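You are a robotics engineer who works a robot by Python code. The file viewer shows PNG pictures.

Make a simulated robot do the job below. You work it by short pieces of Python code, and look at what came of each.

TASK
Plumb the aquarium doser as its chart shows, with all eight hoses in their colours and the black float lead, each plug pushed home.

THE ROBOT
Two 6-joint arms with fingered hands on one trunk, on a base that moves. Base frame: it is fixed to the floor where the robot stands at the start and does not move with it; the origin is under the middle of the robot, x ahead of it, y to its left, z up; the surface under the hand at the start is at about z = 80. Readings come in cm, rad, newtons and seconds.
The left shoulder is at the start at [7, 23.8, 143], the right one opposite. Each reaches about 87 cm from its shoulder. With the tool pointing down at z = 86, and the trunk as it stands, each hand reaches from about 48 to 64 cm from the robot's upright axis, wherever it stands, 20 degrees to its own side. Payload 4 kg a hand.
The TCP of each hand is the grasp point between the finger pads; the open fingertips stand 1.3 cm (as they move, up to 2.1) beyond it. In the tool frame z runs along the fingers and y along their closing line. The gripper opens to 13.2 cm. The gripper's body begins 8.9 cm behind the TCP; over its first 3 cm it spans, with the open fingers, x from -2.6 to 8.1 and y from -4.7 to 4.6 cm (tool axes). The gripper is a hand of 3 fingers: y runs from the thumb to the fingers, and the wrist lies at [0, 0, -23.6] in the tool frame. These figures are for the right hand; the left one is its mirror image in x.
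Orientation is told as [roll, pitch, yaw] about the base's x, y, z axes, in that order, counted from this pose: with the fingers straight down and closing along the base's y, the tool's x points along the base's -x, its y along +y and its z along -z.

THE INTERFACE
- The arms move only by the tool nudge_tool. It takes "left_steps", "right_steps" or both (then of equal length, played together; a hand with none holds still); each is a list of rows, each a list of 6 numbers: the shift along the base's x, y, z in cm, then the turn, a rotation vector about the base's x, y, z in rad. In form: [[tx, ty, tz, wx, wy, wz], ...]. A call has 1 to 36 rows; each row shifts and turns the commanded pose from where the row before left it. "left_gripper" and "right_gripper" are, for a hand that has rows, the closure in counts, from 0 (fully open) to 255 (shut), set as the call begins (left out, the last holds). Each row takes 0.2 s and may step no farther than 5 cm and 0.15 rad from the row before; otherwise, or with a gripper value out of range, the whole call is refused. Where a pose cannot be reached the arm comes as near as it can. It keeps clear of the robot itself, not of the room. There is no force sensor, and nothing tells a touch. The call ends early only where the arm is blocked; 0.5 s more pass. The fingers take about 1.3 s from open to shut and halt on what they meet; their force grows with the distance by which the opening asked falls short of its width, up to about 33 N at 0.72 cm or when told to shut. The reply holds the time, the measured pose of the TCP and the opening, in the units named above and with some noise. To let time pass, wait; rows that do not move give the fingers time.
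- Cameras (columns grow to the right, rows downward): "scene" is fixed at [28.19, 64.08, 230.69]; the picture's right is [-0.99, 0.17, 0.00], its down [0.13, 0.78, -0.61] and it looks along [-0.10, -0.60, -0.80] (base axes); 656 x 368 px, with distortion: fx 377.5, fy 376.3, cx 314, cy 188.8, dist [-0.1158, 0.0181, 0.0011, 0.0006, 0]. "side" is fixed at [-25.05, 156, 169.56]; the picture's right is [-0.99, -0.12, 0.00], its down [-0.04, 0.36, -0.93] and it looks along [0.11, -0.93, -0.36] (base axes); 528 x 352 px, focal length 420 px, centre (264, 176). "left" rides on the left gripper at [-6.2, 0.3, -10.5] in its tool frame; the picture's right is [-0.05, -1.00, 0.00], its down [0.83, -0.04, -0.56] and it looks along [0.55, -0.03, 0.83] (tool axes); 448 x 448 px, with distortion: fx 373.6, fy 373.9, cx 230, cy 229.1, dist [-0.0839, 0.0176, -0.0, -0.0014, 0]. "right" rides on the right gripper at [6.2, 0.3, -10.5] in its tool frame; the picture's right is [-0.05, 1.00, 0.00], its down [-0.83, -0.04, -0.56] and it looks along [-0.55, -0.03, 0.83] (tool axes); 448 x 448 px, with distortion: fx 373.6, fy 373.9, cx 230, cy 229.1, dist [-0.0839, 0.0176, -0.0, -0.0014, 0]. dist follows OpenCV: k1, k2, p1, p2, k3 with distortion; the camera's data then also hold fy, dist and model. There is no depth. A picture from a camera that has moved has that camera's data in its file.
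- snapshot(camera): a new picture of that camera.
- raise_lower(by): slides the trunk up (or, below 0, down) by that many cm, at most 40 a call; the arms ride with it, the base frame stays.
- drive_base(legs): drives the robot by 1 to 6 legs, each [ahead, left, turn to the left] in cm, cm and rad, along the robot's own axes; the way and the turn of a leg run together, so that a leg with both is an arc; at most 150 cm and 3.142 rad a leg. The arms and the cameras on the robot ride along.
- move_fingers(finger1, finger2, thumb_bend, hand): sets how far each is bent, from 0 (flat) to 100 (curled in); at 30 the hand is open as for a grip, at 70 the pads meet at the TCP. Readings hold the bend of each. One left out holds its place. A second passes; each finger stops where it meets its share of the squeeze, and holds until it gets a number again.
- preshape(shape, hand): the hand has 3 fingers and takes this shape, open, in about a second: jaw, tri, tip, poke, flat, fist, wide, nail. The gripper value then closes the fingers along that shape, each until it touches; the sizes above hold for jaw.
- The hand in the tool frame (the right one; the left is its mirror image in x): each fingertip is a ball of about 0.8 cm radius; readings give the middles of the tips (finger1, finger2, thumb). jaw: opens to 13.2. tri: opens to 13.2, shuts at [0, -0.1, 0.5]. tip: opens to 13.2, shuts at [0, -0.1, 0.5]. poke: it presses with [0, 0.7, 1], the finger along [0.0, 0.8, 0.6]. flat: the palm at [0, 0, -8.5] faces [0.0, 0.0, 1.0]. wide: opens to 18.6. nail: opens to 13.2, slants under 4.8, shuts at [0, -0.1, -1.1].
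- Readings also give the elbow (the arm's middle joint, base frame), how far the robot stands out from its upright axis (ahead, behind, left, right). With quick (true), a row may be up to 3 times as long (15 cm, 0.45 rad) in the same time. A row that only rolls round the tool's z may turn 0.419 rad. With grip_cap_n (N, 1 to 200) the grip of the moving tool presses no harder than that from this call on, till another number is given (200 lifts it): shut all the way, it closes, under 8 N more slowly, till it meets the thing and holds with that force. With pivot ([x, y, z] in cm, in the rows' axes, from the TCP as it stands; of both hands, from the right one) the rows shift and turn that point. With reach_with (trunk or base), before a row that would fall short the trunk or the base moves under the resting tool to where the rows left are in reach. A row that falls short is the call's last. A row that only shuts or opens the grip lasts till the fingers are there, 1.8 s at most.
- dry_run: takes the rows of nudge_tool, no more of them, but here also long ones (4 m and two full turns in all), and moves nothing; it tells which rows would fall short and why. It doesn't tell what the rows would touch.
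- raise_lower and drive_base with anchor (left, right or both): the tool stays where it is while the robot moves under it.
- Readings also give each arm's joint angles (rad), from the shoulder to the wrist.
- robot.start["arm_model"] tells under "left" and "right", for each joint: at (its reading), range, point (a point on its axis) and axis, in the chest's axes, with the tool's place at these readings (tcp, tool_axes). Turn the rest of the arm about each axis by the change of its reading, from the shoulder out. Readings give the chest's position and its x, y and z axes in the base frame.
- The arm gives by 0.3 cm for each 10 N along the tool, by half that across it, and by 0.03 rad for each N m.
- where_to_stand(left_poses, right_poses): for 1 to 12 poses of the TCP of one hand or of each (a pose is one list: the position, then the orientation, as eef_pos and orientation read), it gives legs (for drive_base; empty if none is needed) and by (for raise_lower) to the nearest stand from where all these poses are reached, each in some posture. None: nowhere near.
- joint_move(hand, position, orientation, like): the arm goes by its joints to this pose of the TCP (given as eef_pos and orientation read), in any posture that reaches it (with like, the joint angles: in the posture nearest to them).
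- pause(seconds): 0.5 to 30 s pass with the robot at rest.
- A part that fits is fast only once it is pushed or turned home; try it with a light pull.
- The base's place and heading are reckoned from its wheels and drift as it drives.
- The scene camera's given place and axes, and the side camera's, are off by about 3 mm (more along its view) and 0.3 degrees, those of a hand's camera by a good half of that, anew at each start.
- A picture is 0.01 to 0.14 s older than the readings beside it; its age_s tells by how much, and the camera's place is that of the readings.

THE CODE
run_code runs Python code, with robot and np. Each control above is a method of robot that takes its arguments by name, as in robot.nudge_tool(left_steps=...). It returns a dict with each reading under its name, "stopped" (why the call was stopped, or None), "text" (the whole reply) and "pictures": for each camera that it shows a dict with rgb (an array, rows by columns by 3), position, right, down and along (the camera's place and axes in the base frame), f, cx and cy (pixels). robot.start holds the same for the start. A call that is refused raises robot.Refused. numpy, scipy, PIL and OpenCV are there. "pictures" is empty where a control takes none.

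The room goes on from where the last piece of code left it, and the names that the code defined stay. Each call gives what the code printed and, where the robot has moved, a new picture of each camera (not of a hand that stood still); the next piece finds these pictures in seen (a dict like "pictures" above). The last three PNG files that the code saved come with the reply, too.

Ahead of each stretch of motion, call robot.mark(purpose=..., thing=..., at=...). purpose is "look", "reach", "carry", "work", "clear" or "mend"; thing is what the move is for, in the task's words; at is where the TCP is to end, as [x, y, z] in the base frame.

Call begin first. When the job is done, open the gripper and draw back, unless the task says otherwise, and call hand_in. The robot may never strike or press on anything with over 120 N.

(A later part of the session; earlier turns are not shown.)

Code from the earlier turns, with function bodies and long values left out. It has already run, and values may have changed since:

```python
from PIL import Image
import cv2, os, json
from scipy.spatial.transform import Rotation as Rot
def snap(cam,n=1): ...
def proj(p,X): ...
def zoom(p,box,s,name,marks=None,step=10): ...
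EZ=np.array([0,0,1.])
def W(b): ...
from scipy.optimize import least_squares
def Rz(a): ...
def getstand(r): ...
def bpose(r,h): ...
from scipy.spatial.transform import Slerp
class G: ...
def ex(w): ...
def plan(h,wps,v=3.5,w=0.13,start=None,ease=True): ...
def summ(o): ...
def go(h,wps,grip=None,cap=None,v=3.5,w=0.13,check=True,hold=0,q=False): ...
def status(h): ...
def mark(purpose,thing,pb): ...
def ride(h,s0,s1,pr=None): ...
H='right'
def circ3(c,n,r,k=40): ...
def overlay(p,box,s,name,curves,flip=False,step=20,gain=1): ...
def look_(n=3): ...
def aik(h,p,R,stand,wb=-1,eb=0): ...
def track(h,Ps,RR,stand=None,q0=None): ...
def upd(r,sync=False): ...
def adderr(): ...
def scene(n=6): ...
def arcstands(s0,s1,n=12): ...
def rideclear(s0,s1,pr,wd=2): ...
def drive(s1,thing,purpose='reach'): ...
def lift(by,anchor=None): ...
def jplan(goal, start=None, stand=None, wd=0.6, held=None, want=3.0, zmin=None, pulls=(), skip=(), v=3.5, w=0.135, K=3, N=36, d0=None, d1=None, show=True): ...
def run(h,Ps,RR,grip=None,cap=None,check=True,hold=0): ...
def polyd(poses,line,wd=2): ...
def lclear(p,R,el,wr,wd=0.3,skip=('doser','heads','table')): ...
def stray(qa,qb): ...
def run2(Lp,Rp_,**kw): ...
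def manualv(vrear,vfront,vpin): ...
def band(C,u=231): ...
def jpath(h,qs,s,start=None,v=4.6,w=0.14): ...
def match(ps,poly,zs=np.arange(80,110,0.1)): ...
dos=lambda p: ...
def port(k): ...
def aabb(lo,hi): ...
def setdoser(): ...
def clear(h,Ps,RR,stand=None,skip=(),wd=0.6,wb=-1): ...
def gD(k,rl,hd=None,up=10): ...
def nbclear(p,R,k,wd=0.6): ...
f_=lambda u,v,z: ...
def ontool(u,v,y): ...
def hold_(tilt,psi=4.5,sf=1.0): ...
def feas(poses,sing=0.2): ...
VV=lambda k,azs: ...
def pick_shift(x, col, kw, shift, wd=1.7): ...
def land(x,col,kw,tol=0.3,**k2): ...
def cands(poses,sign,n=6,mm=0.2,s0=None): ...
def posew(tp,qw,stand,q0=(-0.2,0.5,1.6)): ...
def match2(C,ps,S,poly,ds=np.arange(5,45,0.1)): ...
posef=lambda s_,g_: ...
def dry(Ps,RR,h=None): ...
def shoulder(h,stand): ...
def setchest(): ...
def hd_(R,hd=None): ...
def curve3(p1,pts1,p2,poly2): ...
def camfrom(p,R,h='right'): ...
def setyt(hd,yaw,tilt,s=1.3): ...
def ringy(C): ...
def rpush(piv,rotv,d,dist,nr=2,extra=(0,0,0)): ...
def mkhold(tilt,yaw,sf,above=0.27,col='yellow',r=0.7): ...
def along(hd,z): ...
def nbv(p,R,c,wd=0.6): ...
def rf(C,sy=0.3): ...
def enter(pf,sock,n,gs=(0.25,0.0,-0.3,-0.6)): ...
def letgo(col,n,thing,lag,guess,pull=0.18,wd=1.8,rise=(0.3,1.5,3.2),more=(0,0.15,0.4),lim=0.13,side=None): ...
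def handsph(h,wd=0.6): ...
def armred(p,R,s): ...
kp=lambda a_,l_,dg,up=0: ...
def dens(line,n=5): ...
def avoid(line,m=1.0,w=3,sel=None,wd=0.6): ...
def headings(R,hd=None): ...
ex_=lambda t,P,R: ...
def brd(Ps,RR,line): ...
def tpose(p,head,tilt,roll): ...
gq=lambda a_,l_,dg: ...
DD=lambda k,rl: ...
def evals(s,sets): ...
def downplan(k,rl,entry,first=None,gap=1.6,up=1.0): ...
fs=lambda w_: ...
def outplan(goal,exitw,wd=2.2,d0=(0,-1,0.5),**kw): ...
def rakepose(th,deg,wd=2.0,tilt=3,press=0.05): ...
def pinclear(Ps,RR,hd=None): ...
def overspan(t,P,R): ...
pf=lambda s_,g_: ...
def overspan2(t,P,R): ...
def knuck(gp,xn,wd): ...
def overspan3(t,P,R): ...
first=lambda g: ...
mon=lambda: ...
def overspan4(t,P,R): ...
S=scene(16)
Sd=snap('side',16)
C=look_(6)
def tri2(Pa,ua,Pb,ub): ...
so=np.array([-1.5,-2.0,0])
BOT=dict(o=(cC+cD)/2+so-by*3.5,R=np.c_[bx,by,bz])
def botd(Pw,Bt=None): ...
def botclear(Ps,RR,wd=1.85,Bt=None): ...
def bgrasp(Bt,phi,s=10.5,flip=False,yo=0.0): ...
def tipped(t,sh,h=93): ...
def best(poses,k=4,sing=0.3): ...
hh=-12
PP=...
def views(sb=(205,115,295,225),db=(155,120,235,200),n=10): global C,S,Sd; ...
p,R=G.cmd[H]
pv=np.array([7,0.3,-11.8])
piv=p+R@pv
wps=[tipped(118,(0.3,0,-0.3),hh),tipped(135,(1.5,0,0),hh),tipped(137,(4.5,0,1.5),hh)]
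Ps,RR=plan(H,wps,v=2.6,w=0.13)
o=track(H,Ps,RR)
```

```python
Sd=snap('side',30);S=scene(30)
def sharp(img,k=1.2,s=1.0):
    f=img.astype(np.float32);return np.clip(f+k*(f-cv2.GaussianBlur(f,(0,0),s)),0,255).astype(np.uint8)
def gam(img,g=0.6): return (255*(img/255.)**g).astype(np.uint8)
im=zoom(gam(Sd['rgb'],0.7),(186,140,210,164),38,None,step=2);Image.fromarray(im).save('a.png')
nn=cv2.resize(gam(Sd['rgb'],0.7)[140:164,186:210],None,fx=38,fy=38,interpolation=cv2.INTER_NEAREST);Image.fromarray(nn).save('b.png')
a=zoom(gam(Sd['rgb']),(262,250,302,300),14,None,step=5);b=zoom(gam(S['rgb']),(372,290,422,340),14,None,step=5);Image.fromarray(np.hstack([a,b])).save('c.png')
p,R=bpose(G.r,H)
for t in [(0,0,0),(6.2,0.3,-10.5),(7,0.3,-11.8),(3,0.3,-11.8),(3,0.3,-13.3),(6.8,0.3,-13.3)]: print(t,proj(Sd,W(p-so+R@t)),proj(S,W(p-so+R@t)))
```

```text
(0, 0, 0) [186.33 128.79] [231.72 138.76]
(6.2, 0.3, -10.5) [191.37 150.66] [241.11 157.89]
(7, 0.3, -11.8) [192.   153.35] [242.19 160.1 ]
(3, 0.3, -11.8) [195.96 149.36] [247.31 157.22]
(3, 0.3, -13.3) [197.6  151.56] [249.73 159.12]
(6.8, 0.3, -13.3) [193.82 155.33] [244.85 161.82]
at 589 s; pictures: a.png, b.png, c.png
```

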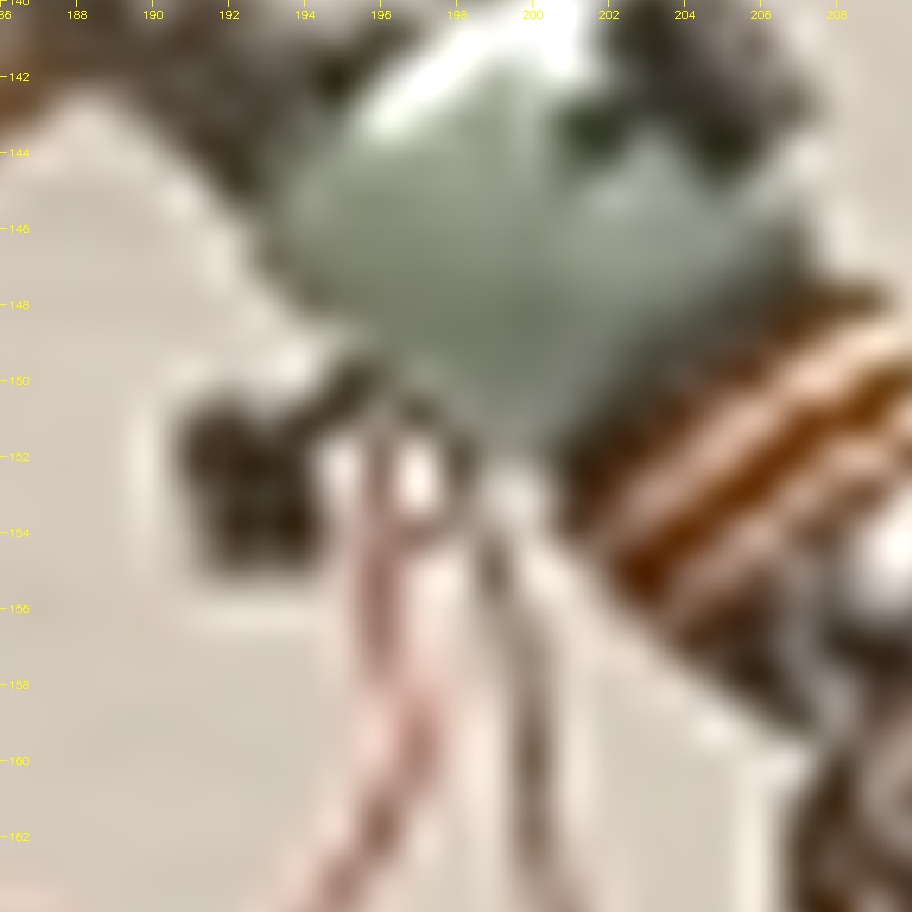

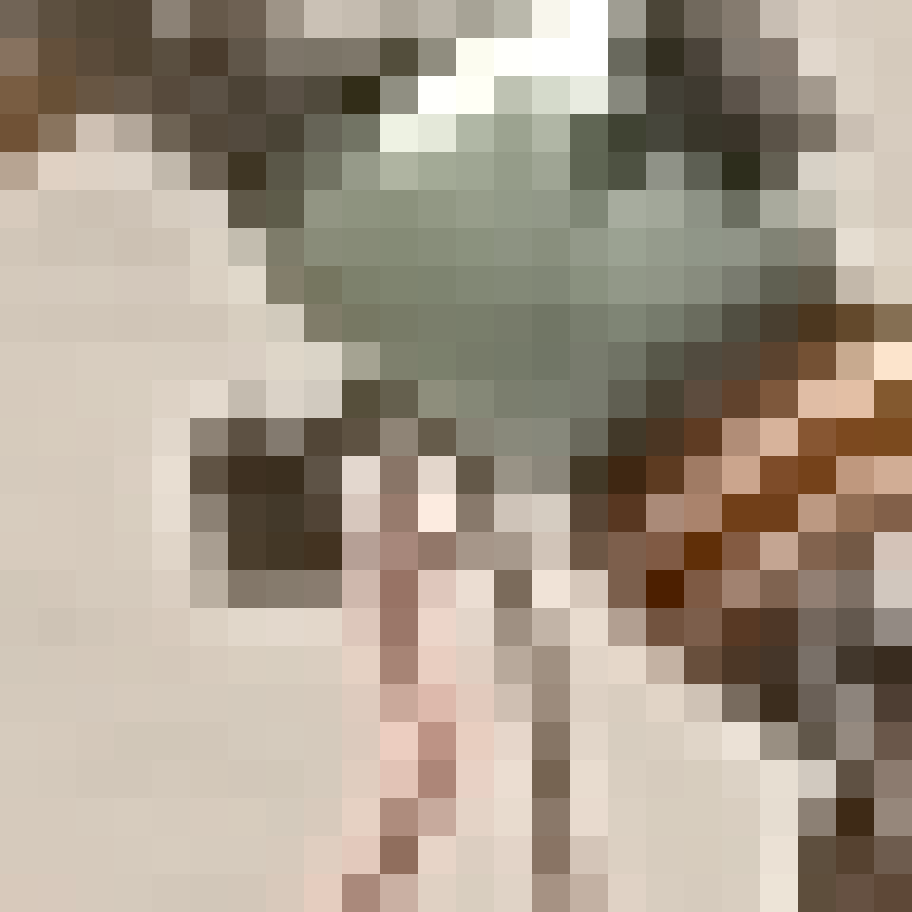

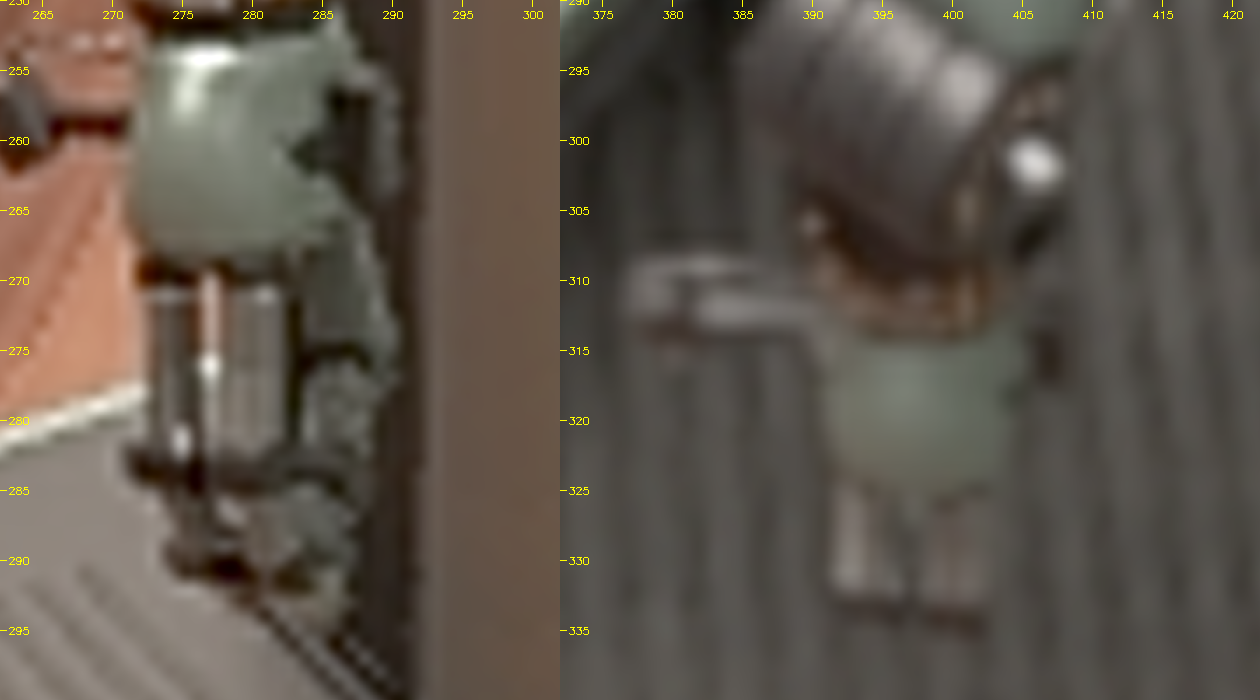

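```python
p,R=G.cmd[H]
go(H,[(p+[0.6,0,4.2],R)],v=1.5)
views(sb=(215,125,285,215),db=(175,125,225,195),n=16)
```

```text
t=590.6 right [ 52.28 -51.21 115.67] err [ 0.2  -0.05  0.25] [-0.007, 0.006, 0.006] w 1.81 q [-0.52  0.41  1.33 -2.13 -1.73  0.98] tips [[1.29, 1.7, -1.05], [-1.27, 1.78, -1.02], [0.0, -1.79, -1.21]]
at 591 s; pictures: scene, right, side, a.png, b.png
```

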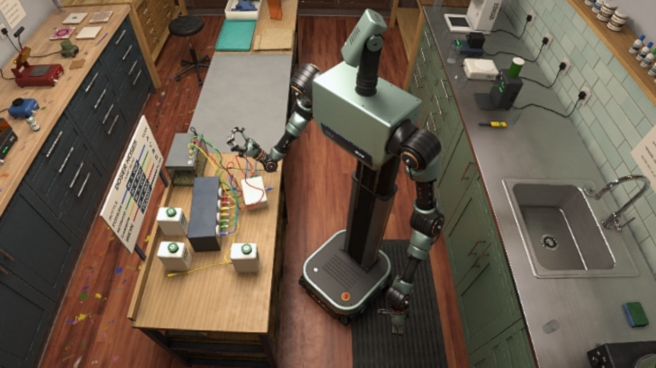

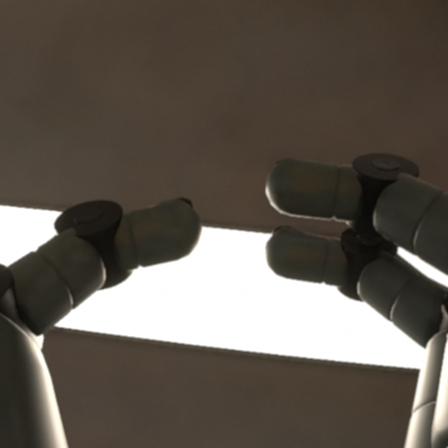

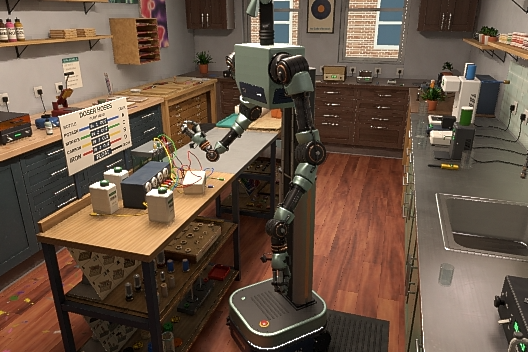

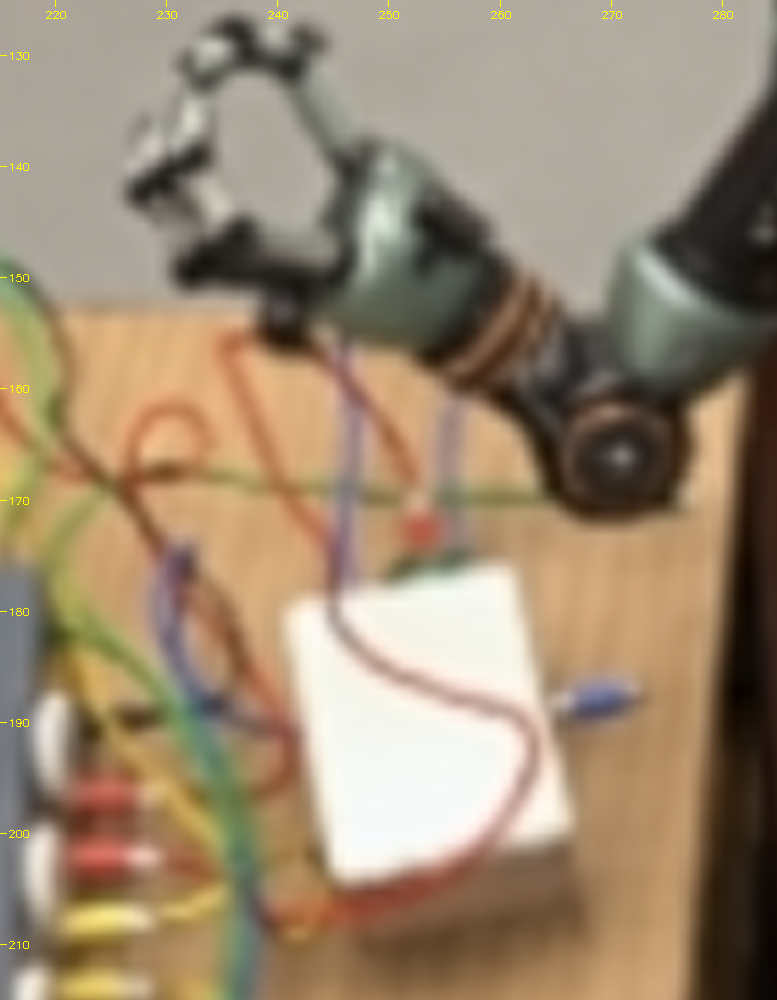

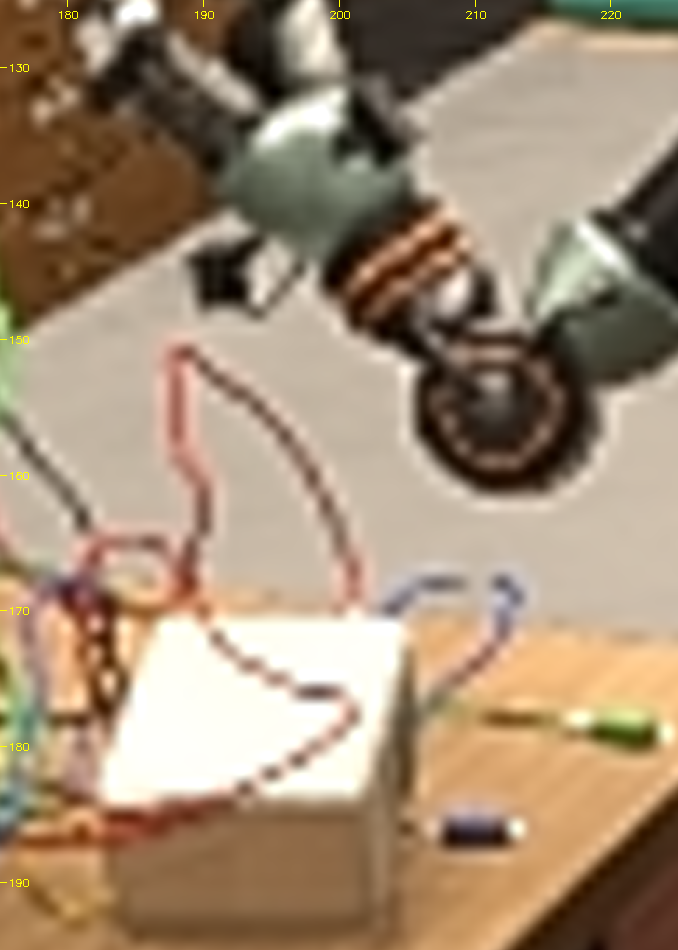

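```python
side_poly=[(201,170),(201,166),(199,161),(196,156),(192,153),(188.5,150.7),(188,154),(188,158),(190,162),(189.7,166),(189,169),(191,172),(195,175),(199,176),(201,177.5),(199,180),(194,183),(188,185),(181,186.5),(175,187.2)]
sc=[(252.5,169),(250,164.5),(246,159),(243,156),(238,155),(235.5,157),(238,163),(241,170),(245,175),(245.2,180),(248,184.5),(255,188),(261,189.5),(263.2,192.5),(261,198),(256,203),(248,206.5),(241,207.5)]
sd=[(201,167),(200,163),(197,157),(194,154.3),(190,151.3),(188,153),(188,158),(189.7,163),(189.6,166),(189.5,170),(192,173),(196.5,175.3),(200.3,176.6),(201,177.7),(198.5,180.5),(194,183),(186,185.4),(179,186.8)]
cv3=curve3(S,sc,Sd,side_poly);print(cv3)
print(np.array([np.r_[tri2(S,a,Sd,b)[0],tri2(S,a,Sd,b)[1]] for a,b in zip(sc,sd)]).round(1))
overlay(S,np.array([210,150,285,225]),12,'a.png',[],step=10);overlay(Sd,np.array([165,145,225,200]),15,'b.png',[],step=10)
```

```text
[[ 47.  -51.6  87.7   0. ]
 [ 48.7 -55.3  86.9   0. ]
 [ 49.3 -52.   94.7   0. ]
 [ 50.9 -53.6  95.1   0. ]
 [ 59.8 -75.3  71.7   0. ]
 [ 53.8 -50.9  97.4   0. ]
 [ 52.2 -47.4  97.1   0. ]
 [ 51.6 -47.6  91.7   0. ]
 [ 47.9 -39.6  97.8   0. ]
 [ 49.1 -42.4  90.6   0. ]
 [ 47.  -38.3  92.4   0. ]
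 [ 41.  -26.4 105.5   0. ]
 [ 41.2 -37.4  89.8   0. ]
 [ 39.8 -34.9  90.8   0. ]
 [ 37.7 -20.1 107.2   0. ]
 [ 43.2 -31.3  87.5   0. ]
 [ 46.9 -30.   86.4   0. ]
 [ 50.3 -30.   85.5   0. ]]
[[ 46.3 -49.9  90.    0.5]
 [ 47.5 -51.3  91.7   0.5]
 [ 49.2 -51.9  95.    0.2]
 [ 50.8 -52.3  96.4   0.5]
 [ 52.7 -51.4  98.2   0.3]
 [ 54.  -51.1  97.1   0.2]
 [ 52.9 -49.   95.    0.5]
 [ 51.2 -46.7  93.    0.2]
 [ 49.3 -43.6  92.6   0.6]
 [ 49.1 -42.3  90.7   0.1]
 [ 47.4 -40.7  89.6   0.7]
 [ 43.9 -38.9  89.3   0.8]
 [ 41.1 -38.   89.3   0.5]
 [ 39.8 -36.1  89.5   0.5]
 [ 40.5 -33.7  88.7   1.1]
 [ 42.5 -31.7  87.7   1.7]
 [ 46.3 -30.4  86.4   1.4]
 [ 50.1 -30.4  85.3   0.8]]
at 591 s; pictures: a.png, b.png
```

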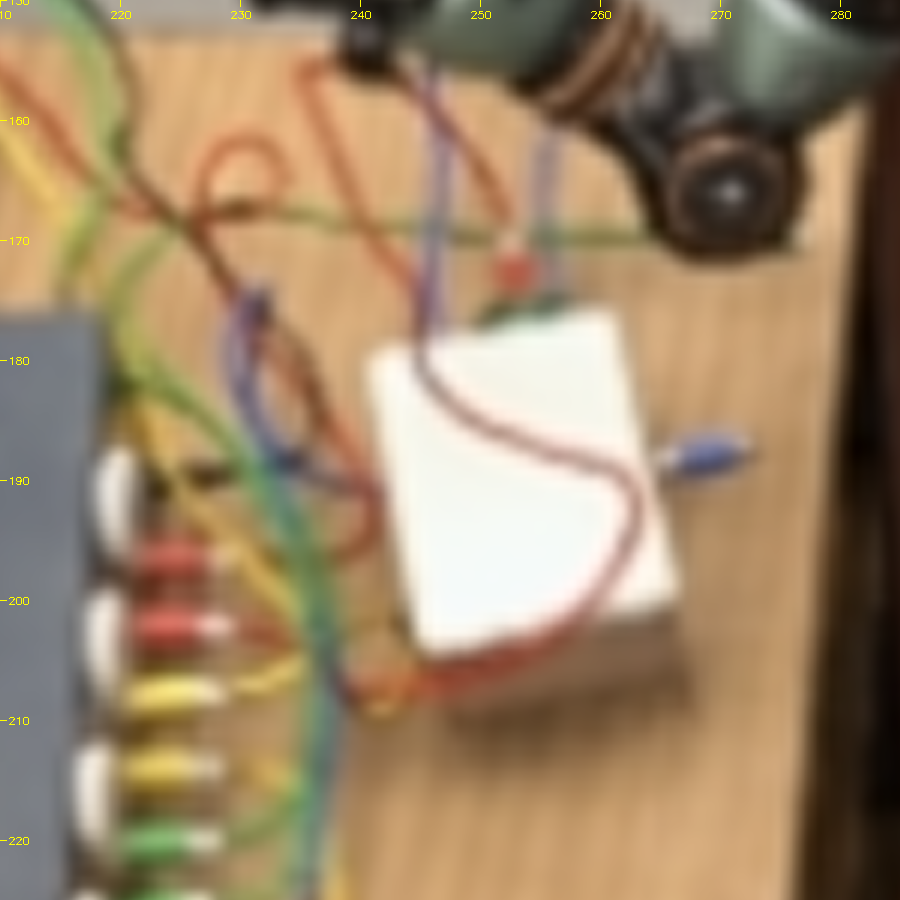

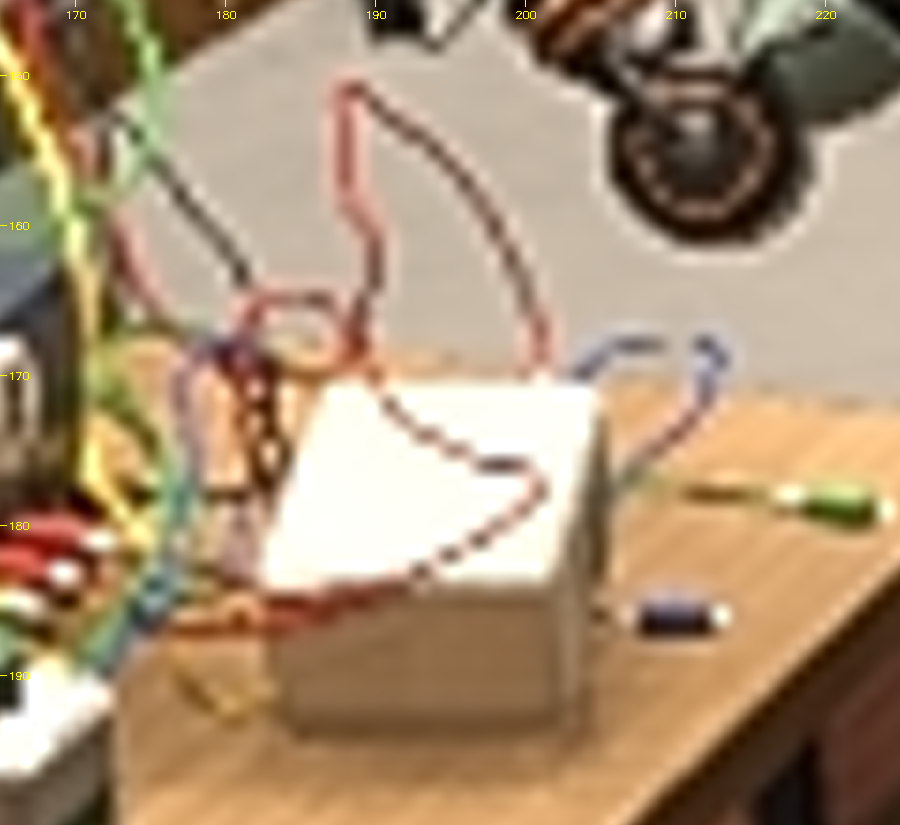

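```python
REDL=np.array([(45.8,-48.5,87),(47,-51.5,90),(49.2,-52,95),(52.7,-51.4,98.2),(54,-51,97),(52.5,-48,95),(51.2,-46.7,93),(49.1,-42.3,90.7),(47,-39.5,89.5),(41,-38,89.3),(39.8,-36,89.3),(43,-31.3,87.5),(47,-30,86.4),(50.3,-30,85.5),(53.5,-31,85)])+so
def binter(B0,B1,u):
    # turn about the lower bottom edge from B0 to B1
    e0=B0['o']-B0['R'][:,1]*3.5;e1=B1['o']-B1['R'][:,1]*3.5;R_=Slerp([0,1],Rot.from_matrix([B0['R'],B1['R']]))(u).as_matrix()
    return dict(o=e0+(e1-e0)*u+R_[:,1]*3.5,R=R_)
UP=dict(o=np.array([44.0,-29.3,80.0])+so,R=np.eye(3))
def seq(phi,s=11,yo=1.7):
    g0=bgrasp(BOT,phi,s,True,yo);g1=bgrasp(UP,phi,s,True,yo)
    return [g0,(g0[0]-g0[1][:,2]*8,g0[1]),bgrasp(binter(BOT,UP,0.5),phi,s,True,yo),(g1[0]+[0,0,7],g1[1]),g1]
for phi in (25,32,40,46):
    print(phi,'hose',polyd(seq(phi)[:1],REDL[:7],13.2),brd([seq(phi)[0][0]],[seq(phi)[0][1]],REDL),clear(H,[seq(phi)[-1][0]],[seq(phi)[-1][1]],np.array([-12,-13,144,0.5]),skip=('FR','cFR','pI'),wd=10));best(seq(phi),k=3)
```

```text
25 hose [1.8] [7.7] {'cFL': (-1.0, 0, 29), 'FL': (1.4, 0, 28)}
 none; best [ -14.  -100.   119.     1.2] -0.05
32 hose [0.8] [7.1] {'cFL': (1.7, 0, 29), 'FL': (3.8, 0, 28)}
 none; best [ -6.   -4.  149.    0.4] 0.12
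40 hose [-0.] [6.1] {}
 none; best [  0.    2.  144.    0.3] 0.11
46 hose [-0.3] [5.3] {}
 none; best [  4.    2.  144.    0.3] 0.09
at 591 s; pictures: none, as the robot has not moved
```

```python
from scipy.optimize import minimize
for phi,s_ in [(32,[-6,-4,149,0.4]),(38,[-6,-6,149,0.4]),(38,[-10,-15,149,0.55])]:
    print(phi,s_)
    for p_,R_ in seq(phi): q,m,el,wr=aik(H,p_,R_,np.array(s_,float),-1);print('  ',q.round(2),round(float(m),2),np.round(el))
for phi in (32,36,40):
    sq=seq(phi);sq=[sq[0],sq[1],sq[2],sq[4]];print(phi);best(sq,k=4)
```

```text
32 [-6, -4, 149, 0.4]
   [-0.06  0.83  0.85  1.33 -1.24 -0.6 ] 0.21 [ 22. -45. 127.]
   [-0.25  1.06  1.07  1.57 -1.26 -0.49] 0.43 [ 21. -50. 132.]
   [-0.23  0.6   1.65  0.28 -1.56  0.33] 0.45 [ 15. -42. 122.]
   [ 0.02 -0.03  1.46 -0.99 -1.85  0.31] 0.16 [ 14. -22. 117.]
   [ 0.09 -0.02  1.14 -0.94 -1.71  0.52] 0.3 [ 16. -21. 117.]
38 [-6, -6, 149, 0.4]
   [ 0.02  0.8   0.74  1.37 -1.31 -0.69] 0.1 [ 23. -46. 126.]
   [-0.13  0.99  0.93  1.57 -1.37 -0.59] 0.29 [ 22. -51. 131.]
   [-0.23  0.62  1.66  0.41 -1.53  0.33] 0.48 [ 16. -45. 123.]
   [ 0.01 -0.05  1.52 -0.92 -1.86  0.29] 0.15 [ 14. -23. 117.]
   [ 0.07 -0.04  1.23 -0.87 -1.71  0.48] 0.3 [ 16. -23. 117.]
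38 [-10, -15, 149, 0.55]
   [-0.15  0.83  0.93  1.49 -1.2  -0.48] 0.29 [ 22. -53. 127.]
   [-0.36  1.07  1.11  1.76 -1.18 -0.42] 0.47 [ 23. -58. 133.]
   [-0.19  0.58  1.64  0.39 -1.58  0.46] 0.42 [ 17. -49. 122.]
   [ 0.15 -0.03  1.37 -0.85 -1.96  0.41] 0.05 [ 16. -28. 117.]
   [ 0.22 -0.02  1.05 -0.78 -1.79  0.6 ] 0.22 [ 18. -27. 118.]
32
 none; best [-14.  -16.  149.    0.7] 0.12
36
   [-12.  -22.  149.    0.7] 0.17 26.0 [[-0.36, 0.89, 1.1, 1.6, -1.03, -0.3], [0.32, 0.02, 0.88, -0.69, -1.84, 0.73]]
   [-14.  -19.  149.    0.7] 0.19 29.0 [[-0.26, 0.9, 0.92, 1.63, -1.1, -0.43], [0.31, 0.09, 0.9, -0.65, -1.81, 0.7]]
   [-12.  -19.  149.    0.7] 0.16 28.0 [[-0.37, 0.92, 1.02, 1.68, -1.04, -0.4], [0.24, 0.07, 0.99, -0.67, -1.85, 0.69]]
   [-12.  -16.  149.    0.6] 0.18 32.0 [[-0.17, 0.85, 0.92, 1.5, -1.17, -0.45], [0.28, 0.02, 0.94, -0.75, -1.79, 0.65]]
40
   [-14.  -22.  149.    0.7] 0.2 27.0 [[-0.2, 0.86, 0.9, 1.63, -1.14, -0.45], [0.33, 0.06, 0.91, -0.62, -1.81, 0.7]]
   [-14.  -28.  149.    0.8] 0.17 25.0 [[-0.37, 0.89, 1.06, 1.73, -1.0, -0.32], [0.39, 0.07, 0.82, -0.56, -1.84, 0.79]]
   [-12.  -25.  149.    0.7] 0.15 24.0 [[-0.3, 0.85, 1.08, 1.61, -1.07, -0.32], [0.35, -0.01, 0.89, -0.66, -1.83, 0.74]]
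   [-12.  -22.  149.    0.7] 0.17 26.0 [[-0.31, 0.88, 1.01, 1.68, -1.08, -0.41], [0.27, 0.04, 1.0, -0.64, -1.84, 0.7]]
at 591 s; pictures: none, as the robot has not moved
```

```python
s0=getstand(G.r);s1=np.array([-12,-17,s0[2],0.6])
print(rideclear(s0,s1,G.cmd[H]));pr=[ride(H,s0,s_,G.cmd[H]) for s_ in arcstands(s0,s1)];print(polyd(pr,REDL,1.8),botclear([a for a,b in pr],[b for a,b in pr]).T[0])
for p_,R_ in seq(36): q,m,el,wr=aik(H,p_,R_,s1,-1);print('  ',q.round(2),round(float(m),2))
if min(polyd(pr,REDL,1.8))>0.8:
    mark('mend','IRON bottle',seq(36)[1][0]);drive(s1,'IRON bottle',None);setchest();status(H);views()
```

```text
({}, 'base front 24.4', 'left hand', array([-16.62,  35.82,  71.9 ]))
[ 3.9  4.6  5.3  6.1  6.9  7.6  8.2  8.6  9.   9.4  9.9 10.4 10.9] [ 4.3  4.8  5.3  5.8  6.4  7.   7.6  8.2  8.8  9.4 10.1 10.7 11.3]
   [-0.16  0.84  0.94  1.48 -1.16 -0.43] 0.3
   [-0.4   1.1   1.14  1.77 -1.12 -0.35] 0.5
   [-0.15  0.57  1.59  0.35 -1.6   0.48] 0.41
   [ 0.21  0.    1.26 -0.82 -1.97  0.47] 0.03
   [ 0.31  0.01  0.9  -0.76 -1.78  0.67] 0.22
stand [-11.49 -17.37 149.43   0.6 ] t 592.8 hand [ 40.76 -48.35 115.66]
t=592.8 right [ 40.76 -48.35 115.66] err [0. 0. 0.] [0.0, 0.0, 0.0] w 1.81 q [-0.52  0.41  1.31 -2.13 -1.74  1.  ] tips [[1.29, 1.7, -1.05], [-1.27, 1.78, -1.02], [0.0, -1.79, -1.21]]
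at 593 s; pictures: scene, right, left, side, a.png, b.png
```

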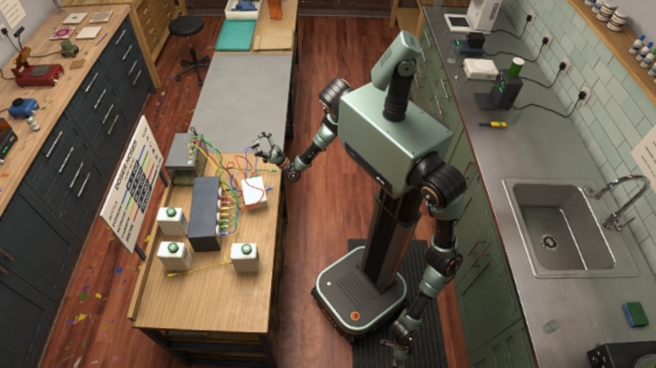

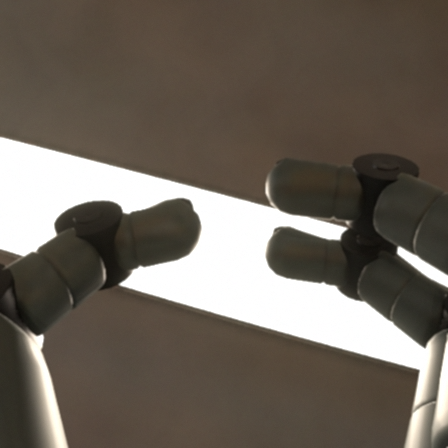

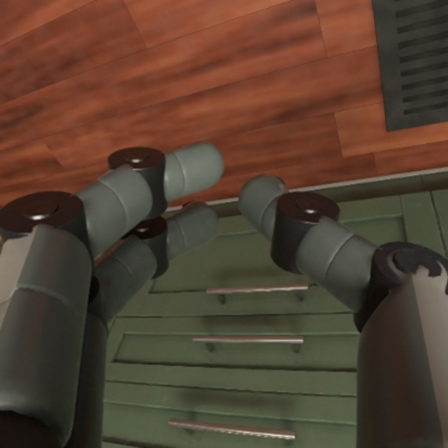

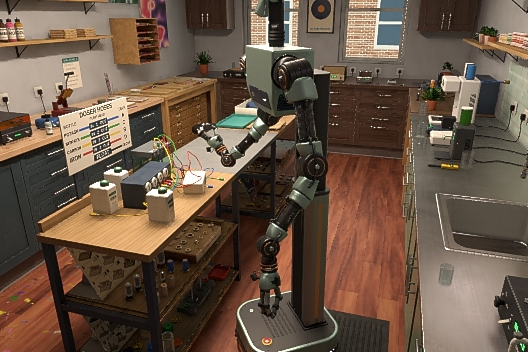

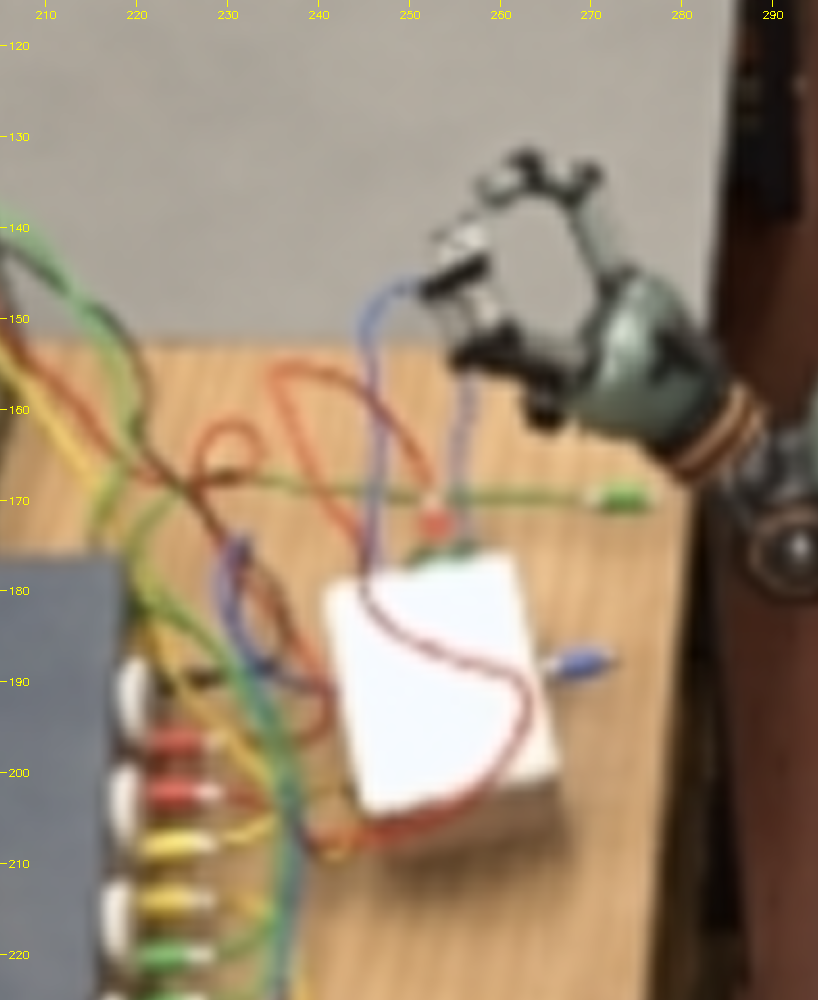

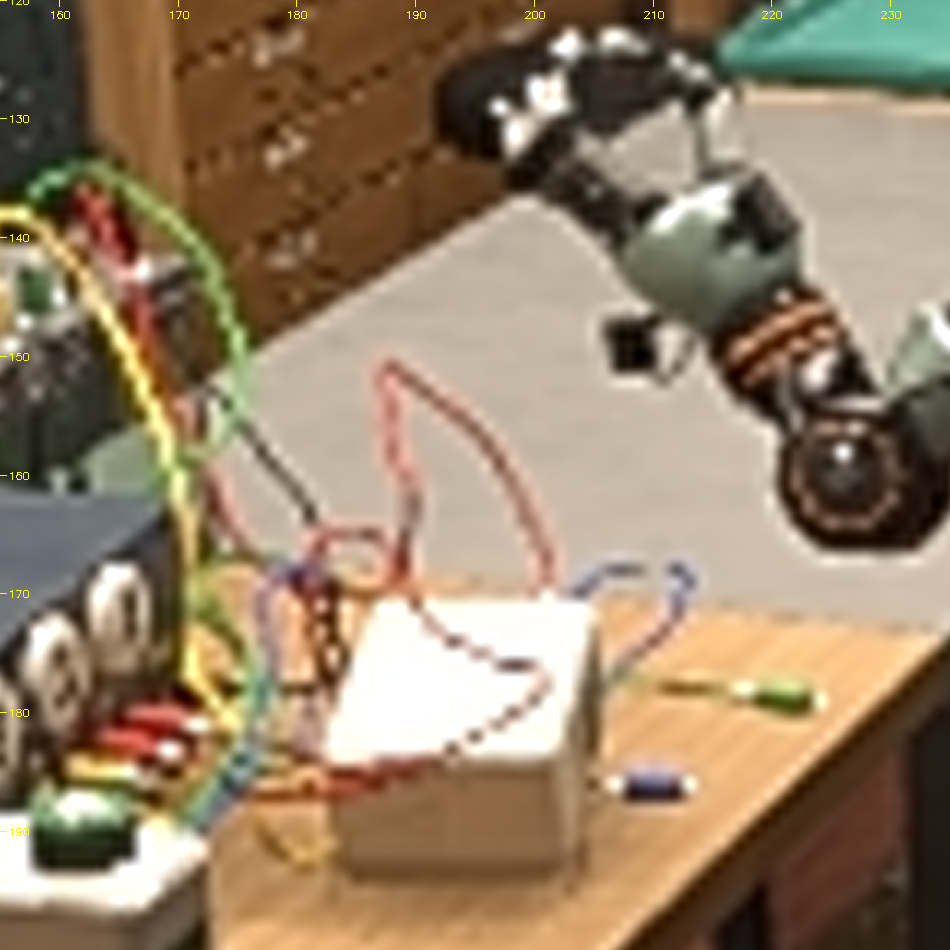

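```python
PHI=36
g0=bgrasp(BOT,PHI,11,True,1.7);pre=(g0[0]+[0,1.0,11.5],g0[1]);print(g0[0],aik(H,pre[0],pre[1],getstand(G.r),-1)[:2])
ap=[(g0[0]+np.array([0,1.0,11.5])*u,g0[1]) for u in np.linspace(1,0,9)];print('hose',polyd(ap,REDL,13.2),polyd(ap,REDL[:8],13.2))
av=avoid(REDL,m=3.0,w=2,sel=lambda L:np.ones(len(L),bool),wd=13.2)
def ex_(t,P,R): return np.r_[av(t,P,R),np.clip(99-P[:,2],0,None)*0.5]
Ps,RR=jplan(pre,wd=13.2,extra=ex_,skip=('pI','FR','cFR'),d1=(0,0,-1),v=4,w=0.14)
print(polyd(list(zip(Ps,RR)),REDL,13.2));print(np.round(RR[::3,:,2],2).tolist());o=track(H,Ps,RR);print(np.array([a[0] for a in o])[::3].round(2))
```

```text
[ 44.9  -45.19  87.41] (array([-0.64,  1.31,  1.42,  1.96, -0.92, -0.2 ]), np.float64(0.5115962837291583))
hose [7.  6.2 5.5 4.6 3.8 2.7 1.9 1.3 0.4] [7.  6.2 5.5 4.6 3.8 2.7 1.9 1.3 0.4]
rows 22 minmargin 0.31@0 maxstep 0.24 endq [-0.64  1.31  1.42  1.96 -0.92 -0.2 ] elbowz 122 {} rot 168 of 164 
   [[41, -49, 115], [42, -49, 114], [43, -49, 112], [44, -49, 110], [46, -49, 108], [47, -48, 105], [48, -47, 102], [48, -46, 101], [48, -45, 100], [46, -45, 99], [45, -44, 99]]
[11.5 12.5 12.3 12.4 12.8 13.3 13.9 13.4 12.3 11.4 10.6  9.9  9.3  9.   9.1  9.4  9.4  8.6  7.9  7.4  7.1  7. ]
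[[0.67, -0.29, 0.68], [0.79, -0.5, 0.35], [0.81, -0.59, -0.04], [0.7, -0.57, -0.43], [0.48, -0.44, -0.76], [0.2, -0.22, -0.95], [-0.06, 0.08, -0.99], [-0.13, 0.39, -0.91]]
[[-0.54  0.4   1.36 -2.07 -1.69  0.97]
 [-0.63  0.37  1.66 -1.73 -1.47  0.79]
 [-0.68  0.45  1.91 -1.24 -1.38  0.65]
 [-0.65  0.68  2.03 -0.6  -1.45  0.59]
 [-0.59  0.97  1.99  0.08 -1.4   0.6 ]
 [-0.54  1.2   1.82  0.75 -1.19  0.55]
 [-0.56  1.3   1.61  1.39 -1.02  0.24]
 [-0.64  1.31  1.42  1.96 -0.92 -0.2 ]]
at 593 s; pictures: none, as the robot has not moved
```

```python
if dry(Ps,RR):
    run(H,Ps,RR,grip=0);status(H)
    r=robot.preshape(shape='jaw',hand='right');upd(r);status(H);G.errs=[];adderr()
    views();overlay(C,np.array([0,0,448,448]),2.2,'c.png',[],step=50,gain=0.85)
```

```text
t=597.4 right [ 44.98 -43.98  98.83] err [ 0.08  0.2  -0.08] [-0.001, 0.006, 0.003] w 13.2 q [-0.62  1.3   1.42  1.93 -0.94 -0.18] tips [[1.21, 7.37, 0.47], [-1.26, 7.35, 0.41], [0.08, -7.52, 0.34]]
t=598.3 right [ 44.75 -44.02  98.89] err [-0.15  0.16 -0.02] [-0.004, 0.006, 0.003] w 13.2 q [-0.62  1.3   1.43  1.93 -0.94 -0.18] tips [[1.21, 7.37, 0.47], [-1.26, 7.35, 0.41], [0.08, -7.52, 0.34]]
at 598 s; pictures: scene, right, side, a.png, b.png, c.png
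```

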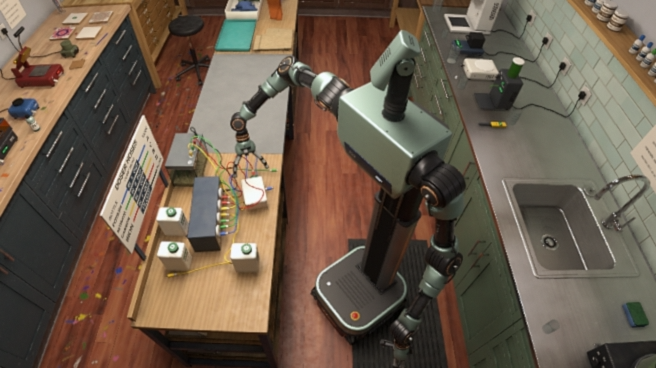

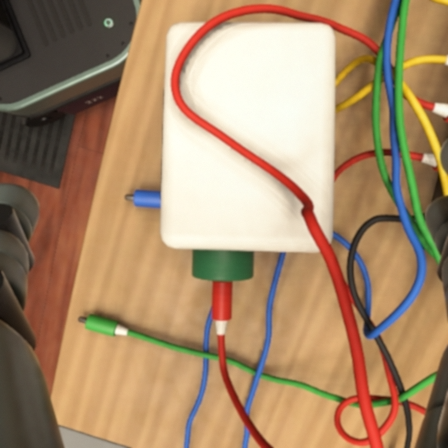

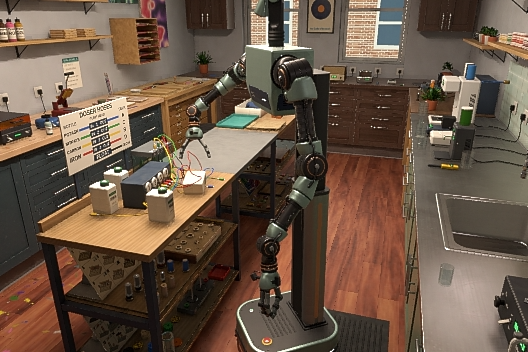

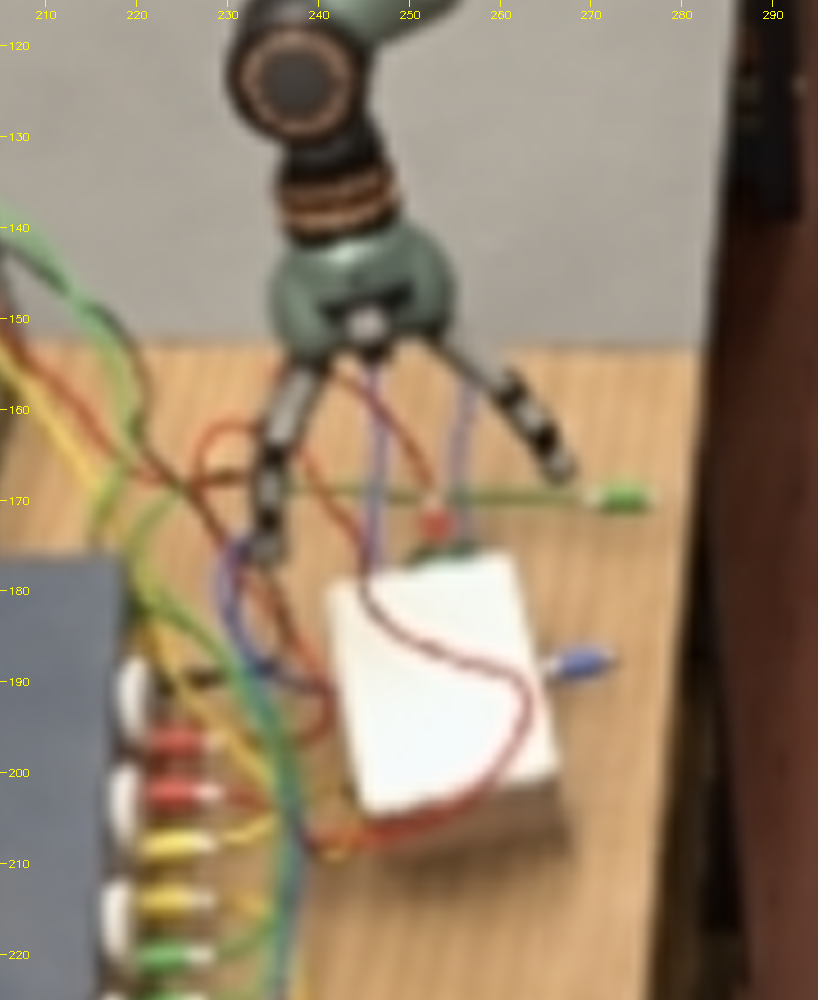

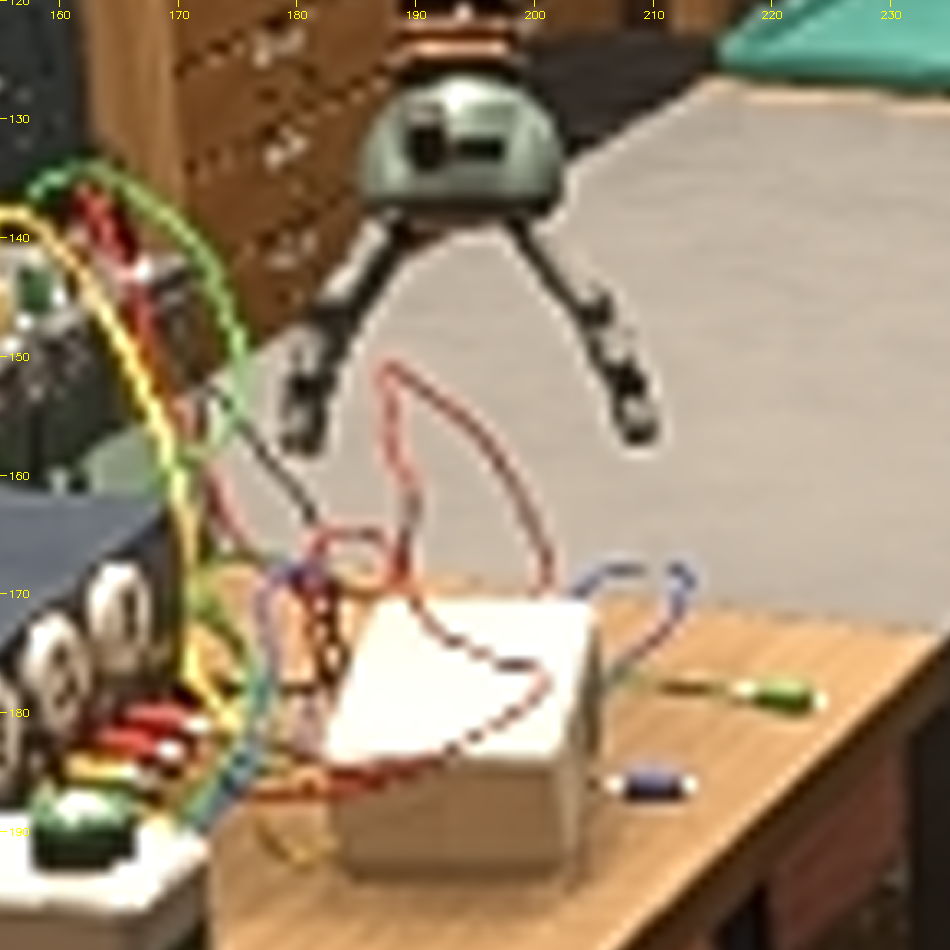

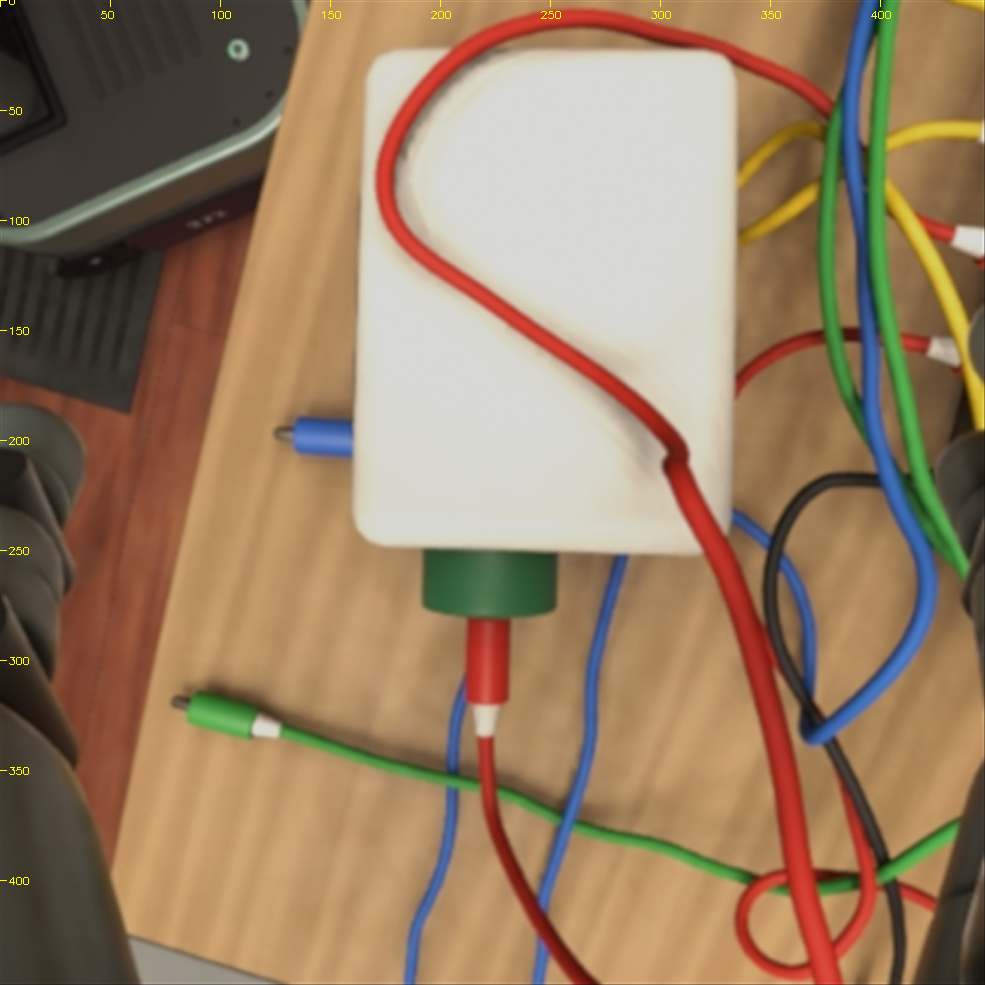

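```python
C=look_(6)
def boxc(Bt,hx=5.1,hy=3.5,h=14.0,e=0.45):
    f=lambda x,y,z:Bt['o']+Bt['R']@[x,y,z]
    return np.array([f(-hx,hy-e,0),f(hx,hy-e,0),f(hx,hy-e,h),f(-hx,hy-e,h)])
obs=np.array([(166.5,22),(335,22),(333,252),(160,247.5)])
def mkb(x): return dict(o=BOT['o']+[x[0],x[1],0],R=Rz(x[2])@ex(BOT['R'][:,0]*x[3])@ex(BOT['R'][:,2]*x[4])@BOT['R'])
def res(x):
    Bt=mkb(x);return np.r_[(proj(C,W(boxc(Bt,hx=x[5],h=x[6])))-obs).ravel(),x[3]/0.02,x[4]/0.02,(x[5]-5.05)/0.1,(x[6]-13.9)/0.2]
f=least_squares(res,[0,0,0,0,0,5.1,14]);print(f.x.round(3),f.fun.round(1));BOT2=mkb(f.x);print(BOT2)
pl=lambda Bt,x,y,z:proj(C,W(Bt['o']+Bt['R']@[x,y,z]))
print('cap top centre model',pl(BOT2,-1.4,0,16.3),'plug rear',pl(BOT2,-1.4,0,18.94))
g0=bgrasp(BOT2,PHI,11,True,1.7);T=np.array(G.r['right_fingertips']);Tw=g0[0]+T@g0[1].T;print(Tw)
overlay(C,np.array([0,0,448,448]),2.2,'a.png',[proj(C,W(np.vstack([boxc(BOT2),boxc(BOT2)[:1]])))]+[proj(C,circ3(W(t),EZ,0.8)) for t in Tw],step=50,gain=0.85)
overlay(C,np.array([180,280,448,448]),4,'b.png',[],step=20)
```

```text
[ 1.18  0.8  -0.06  0.01  0.02  5.21 14.14] [ 0.7 -0.3 -0.9  0.7  0.4 -0.5 -0.2  0.1  0.7  1.   1.6  1.2]
{'o': array([ 43.17, -34.37,  83.52]), 'R': array([[ 0.98, -0.04,  0.21],
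       [ 0.22,  0.18, -0.96],
       [ 0.  ,  0.98,  0.19]])}
cap top centre model [224.57 279.56] plug rear [223.7  318.34]
[[ 52.33 -41.75  87.38]
 [ 52.8  -43.97  86.39]
 [ 38.03 -46.02  86.98]]
at 598 s; pictures: a.png, b.png
```

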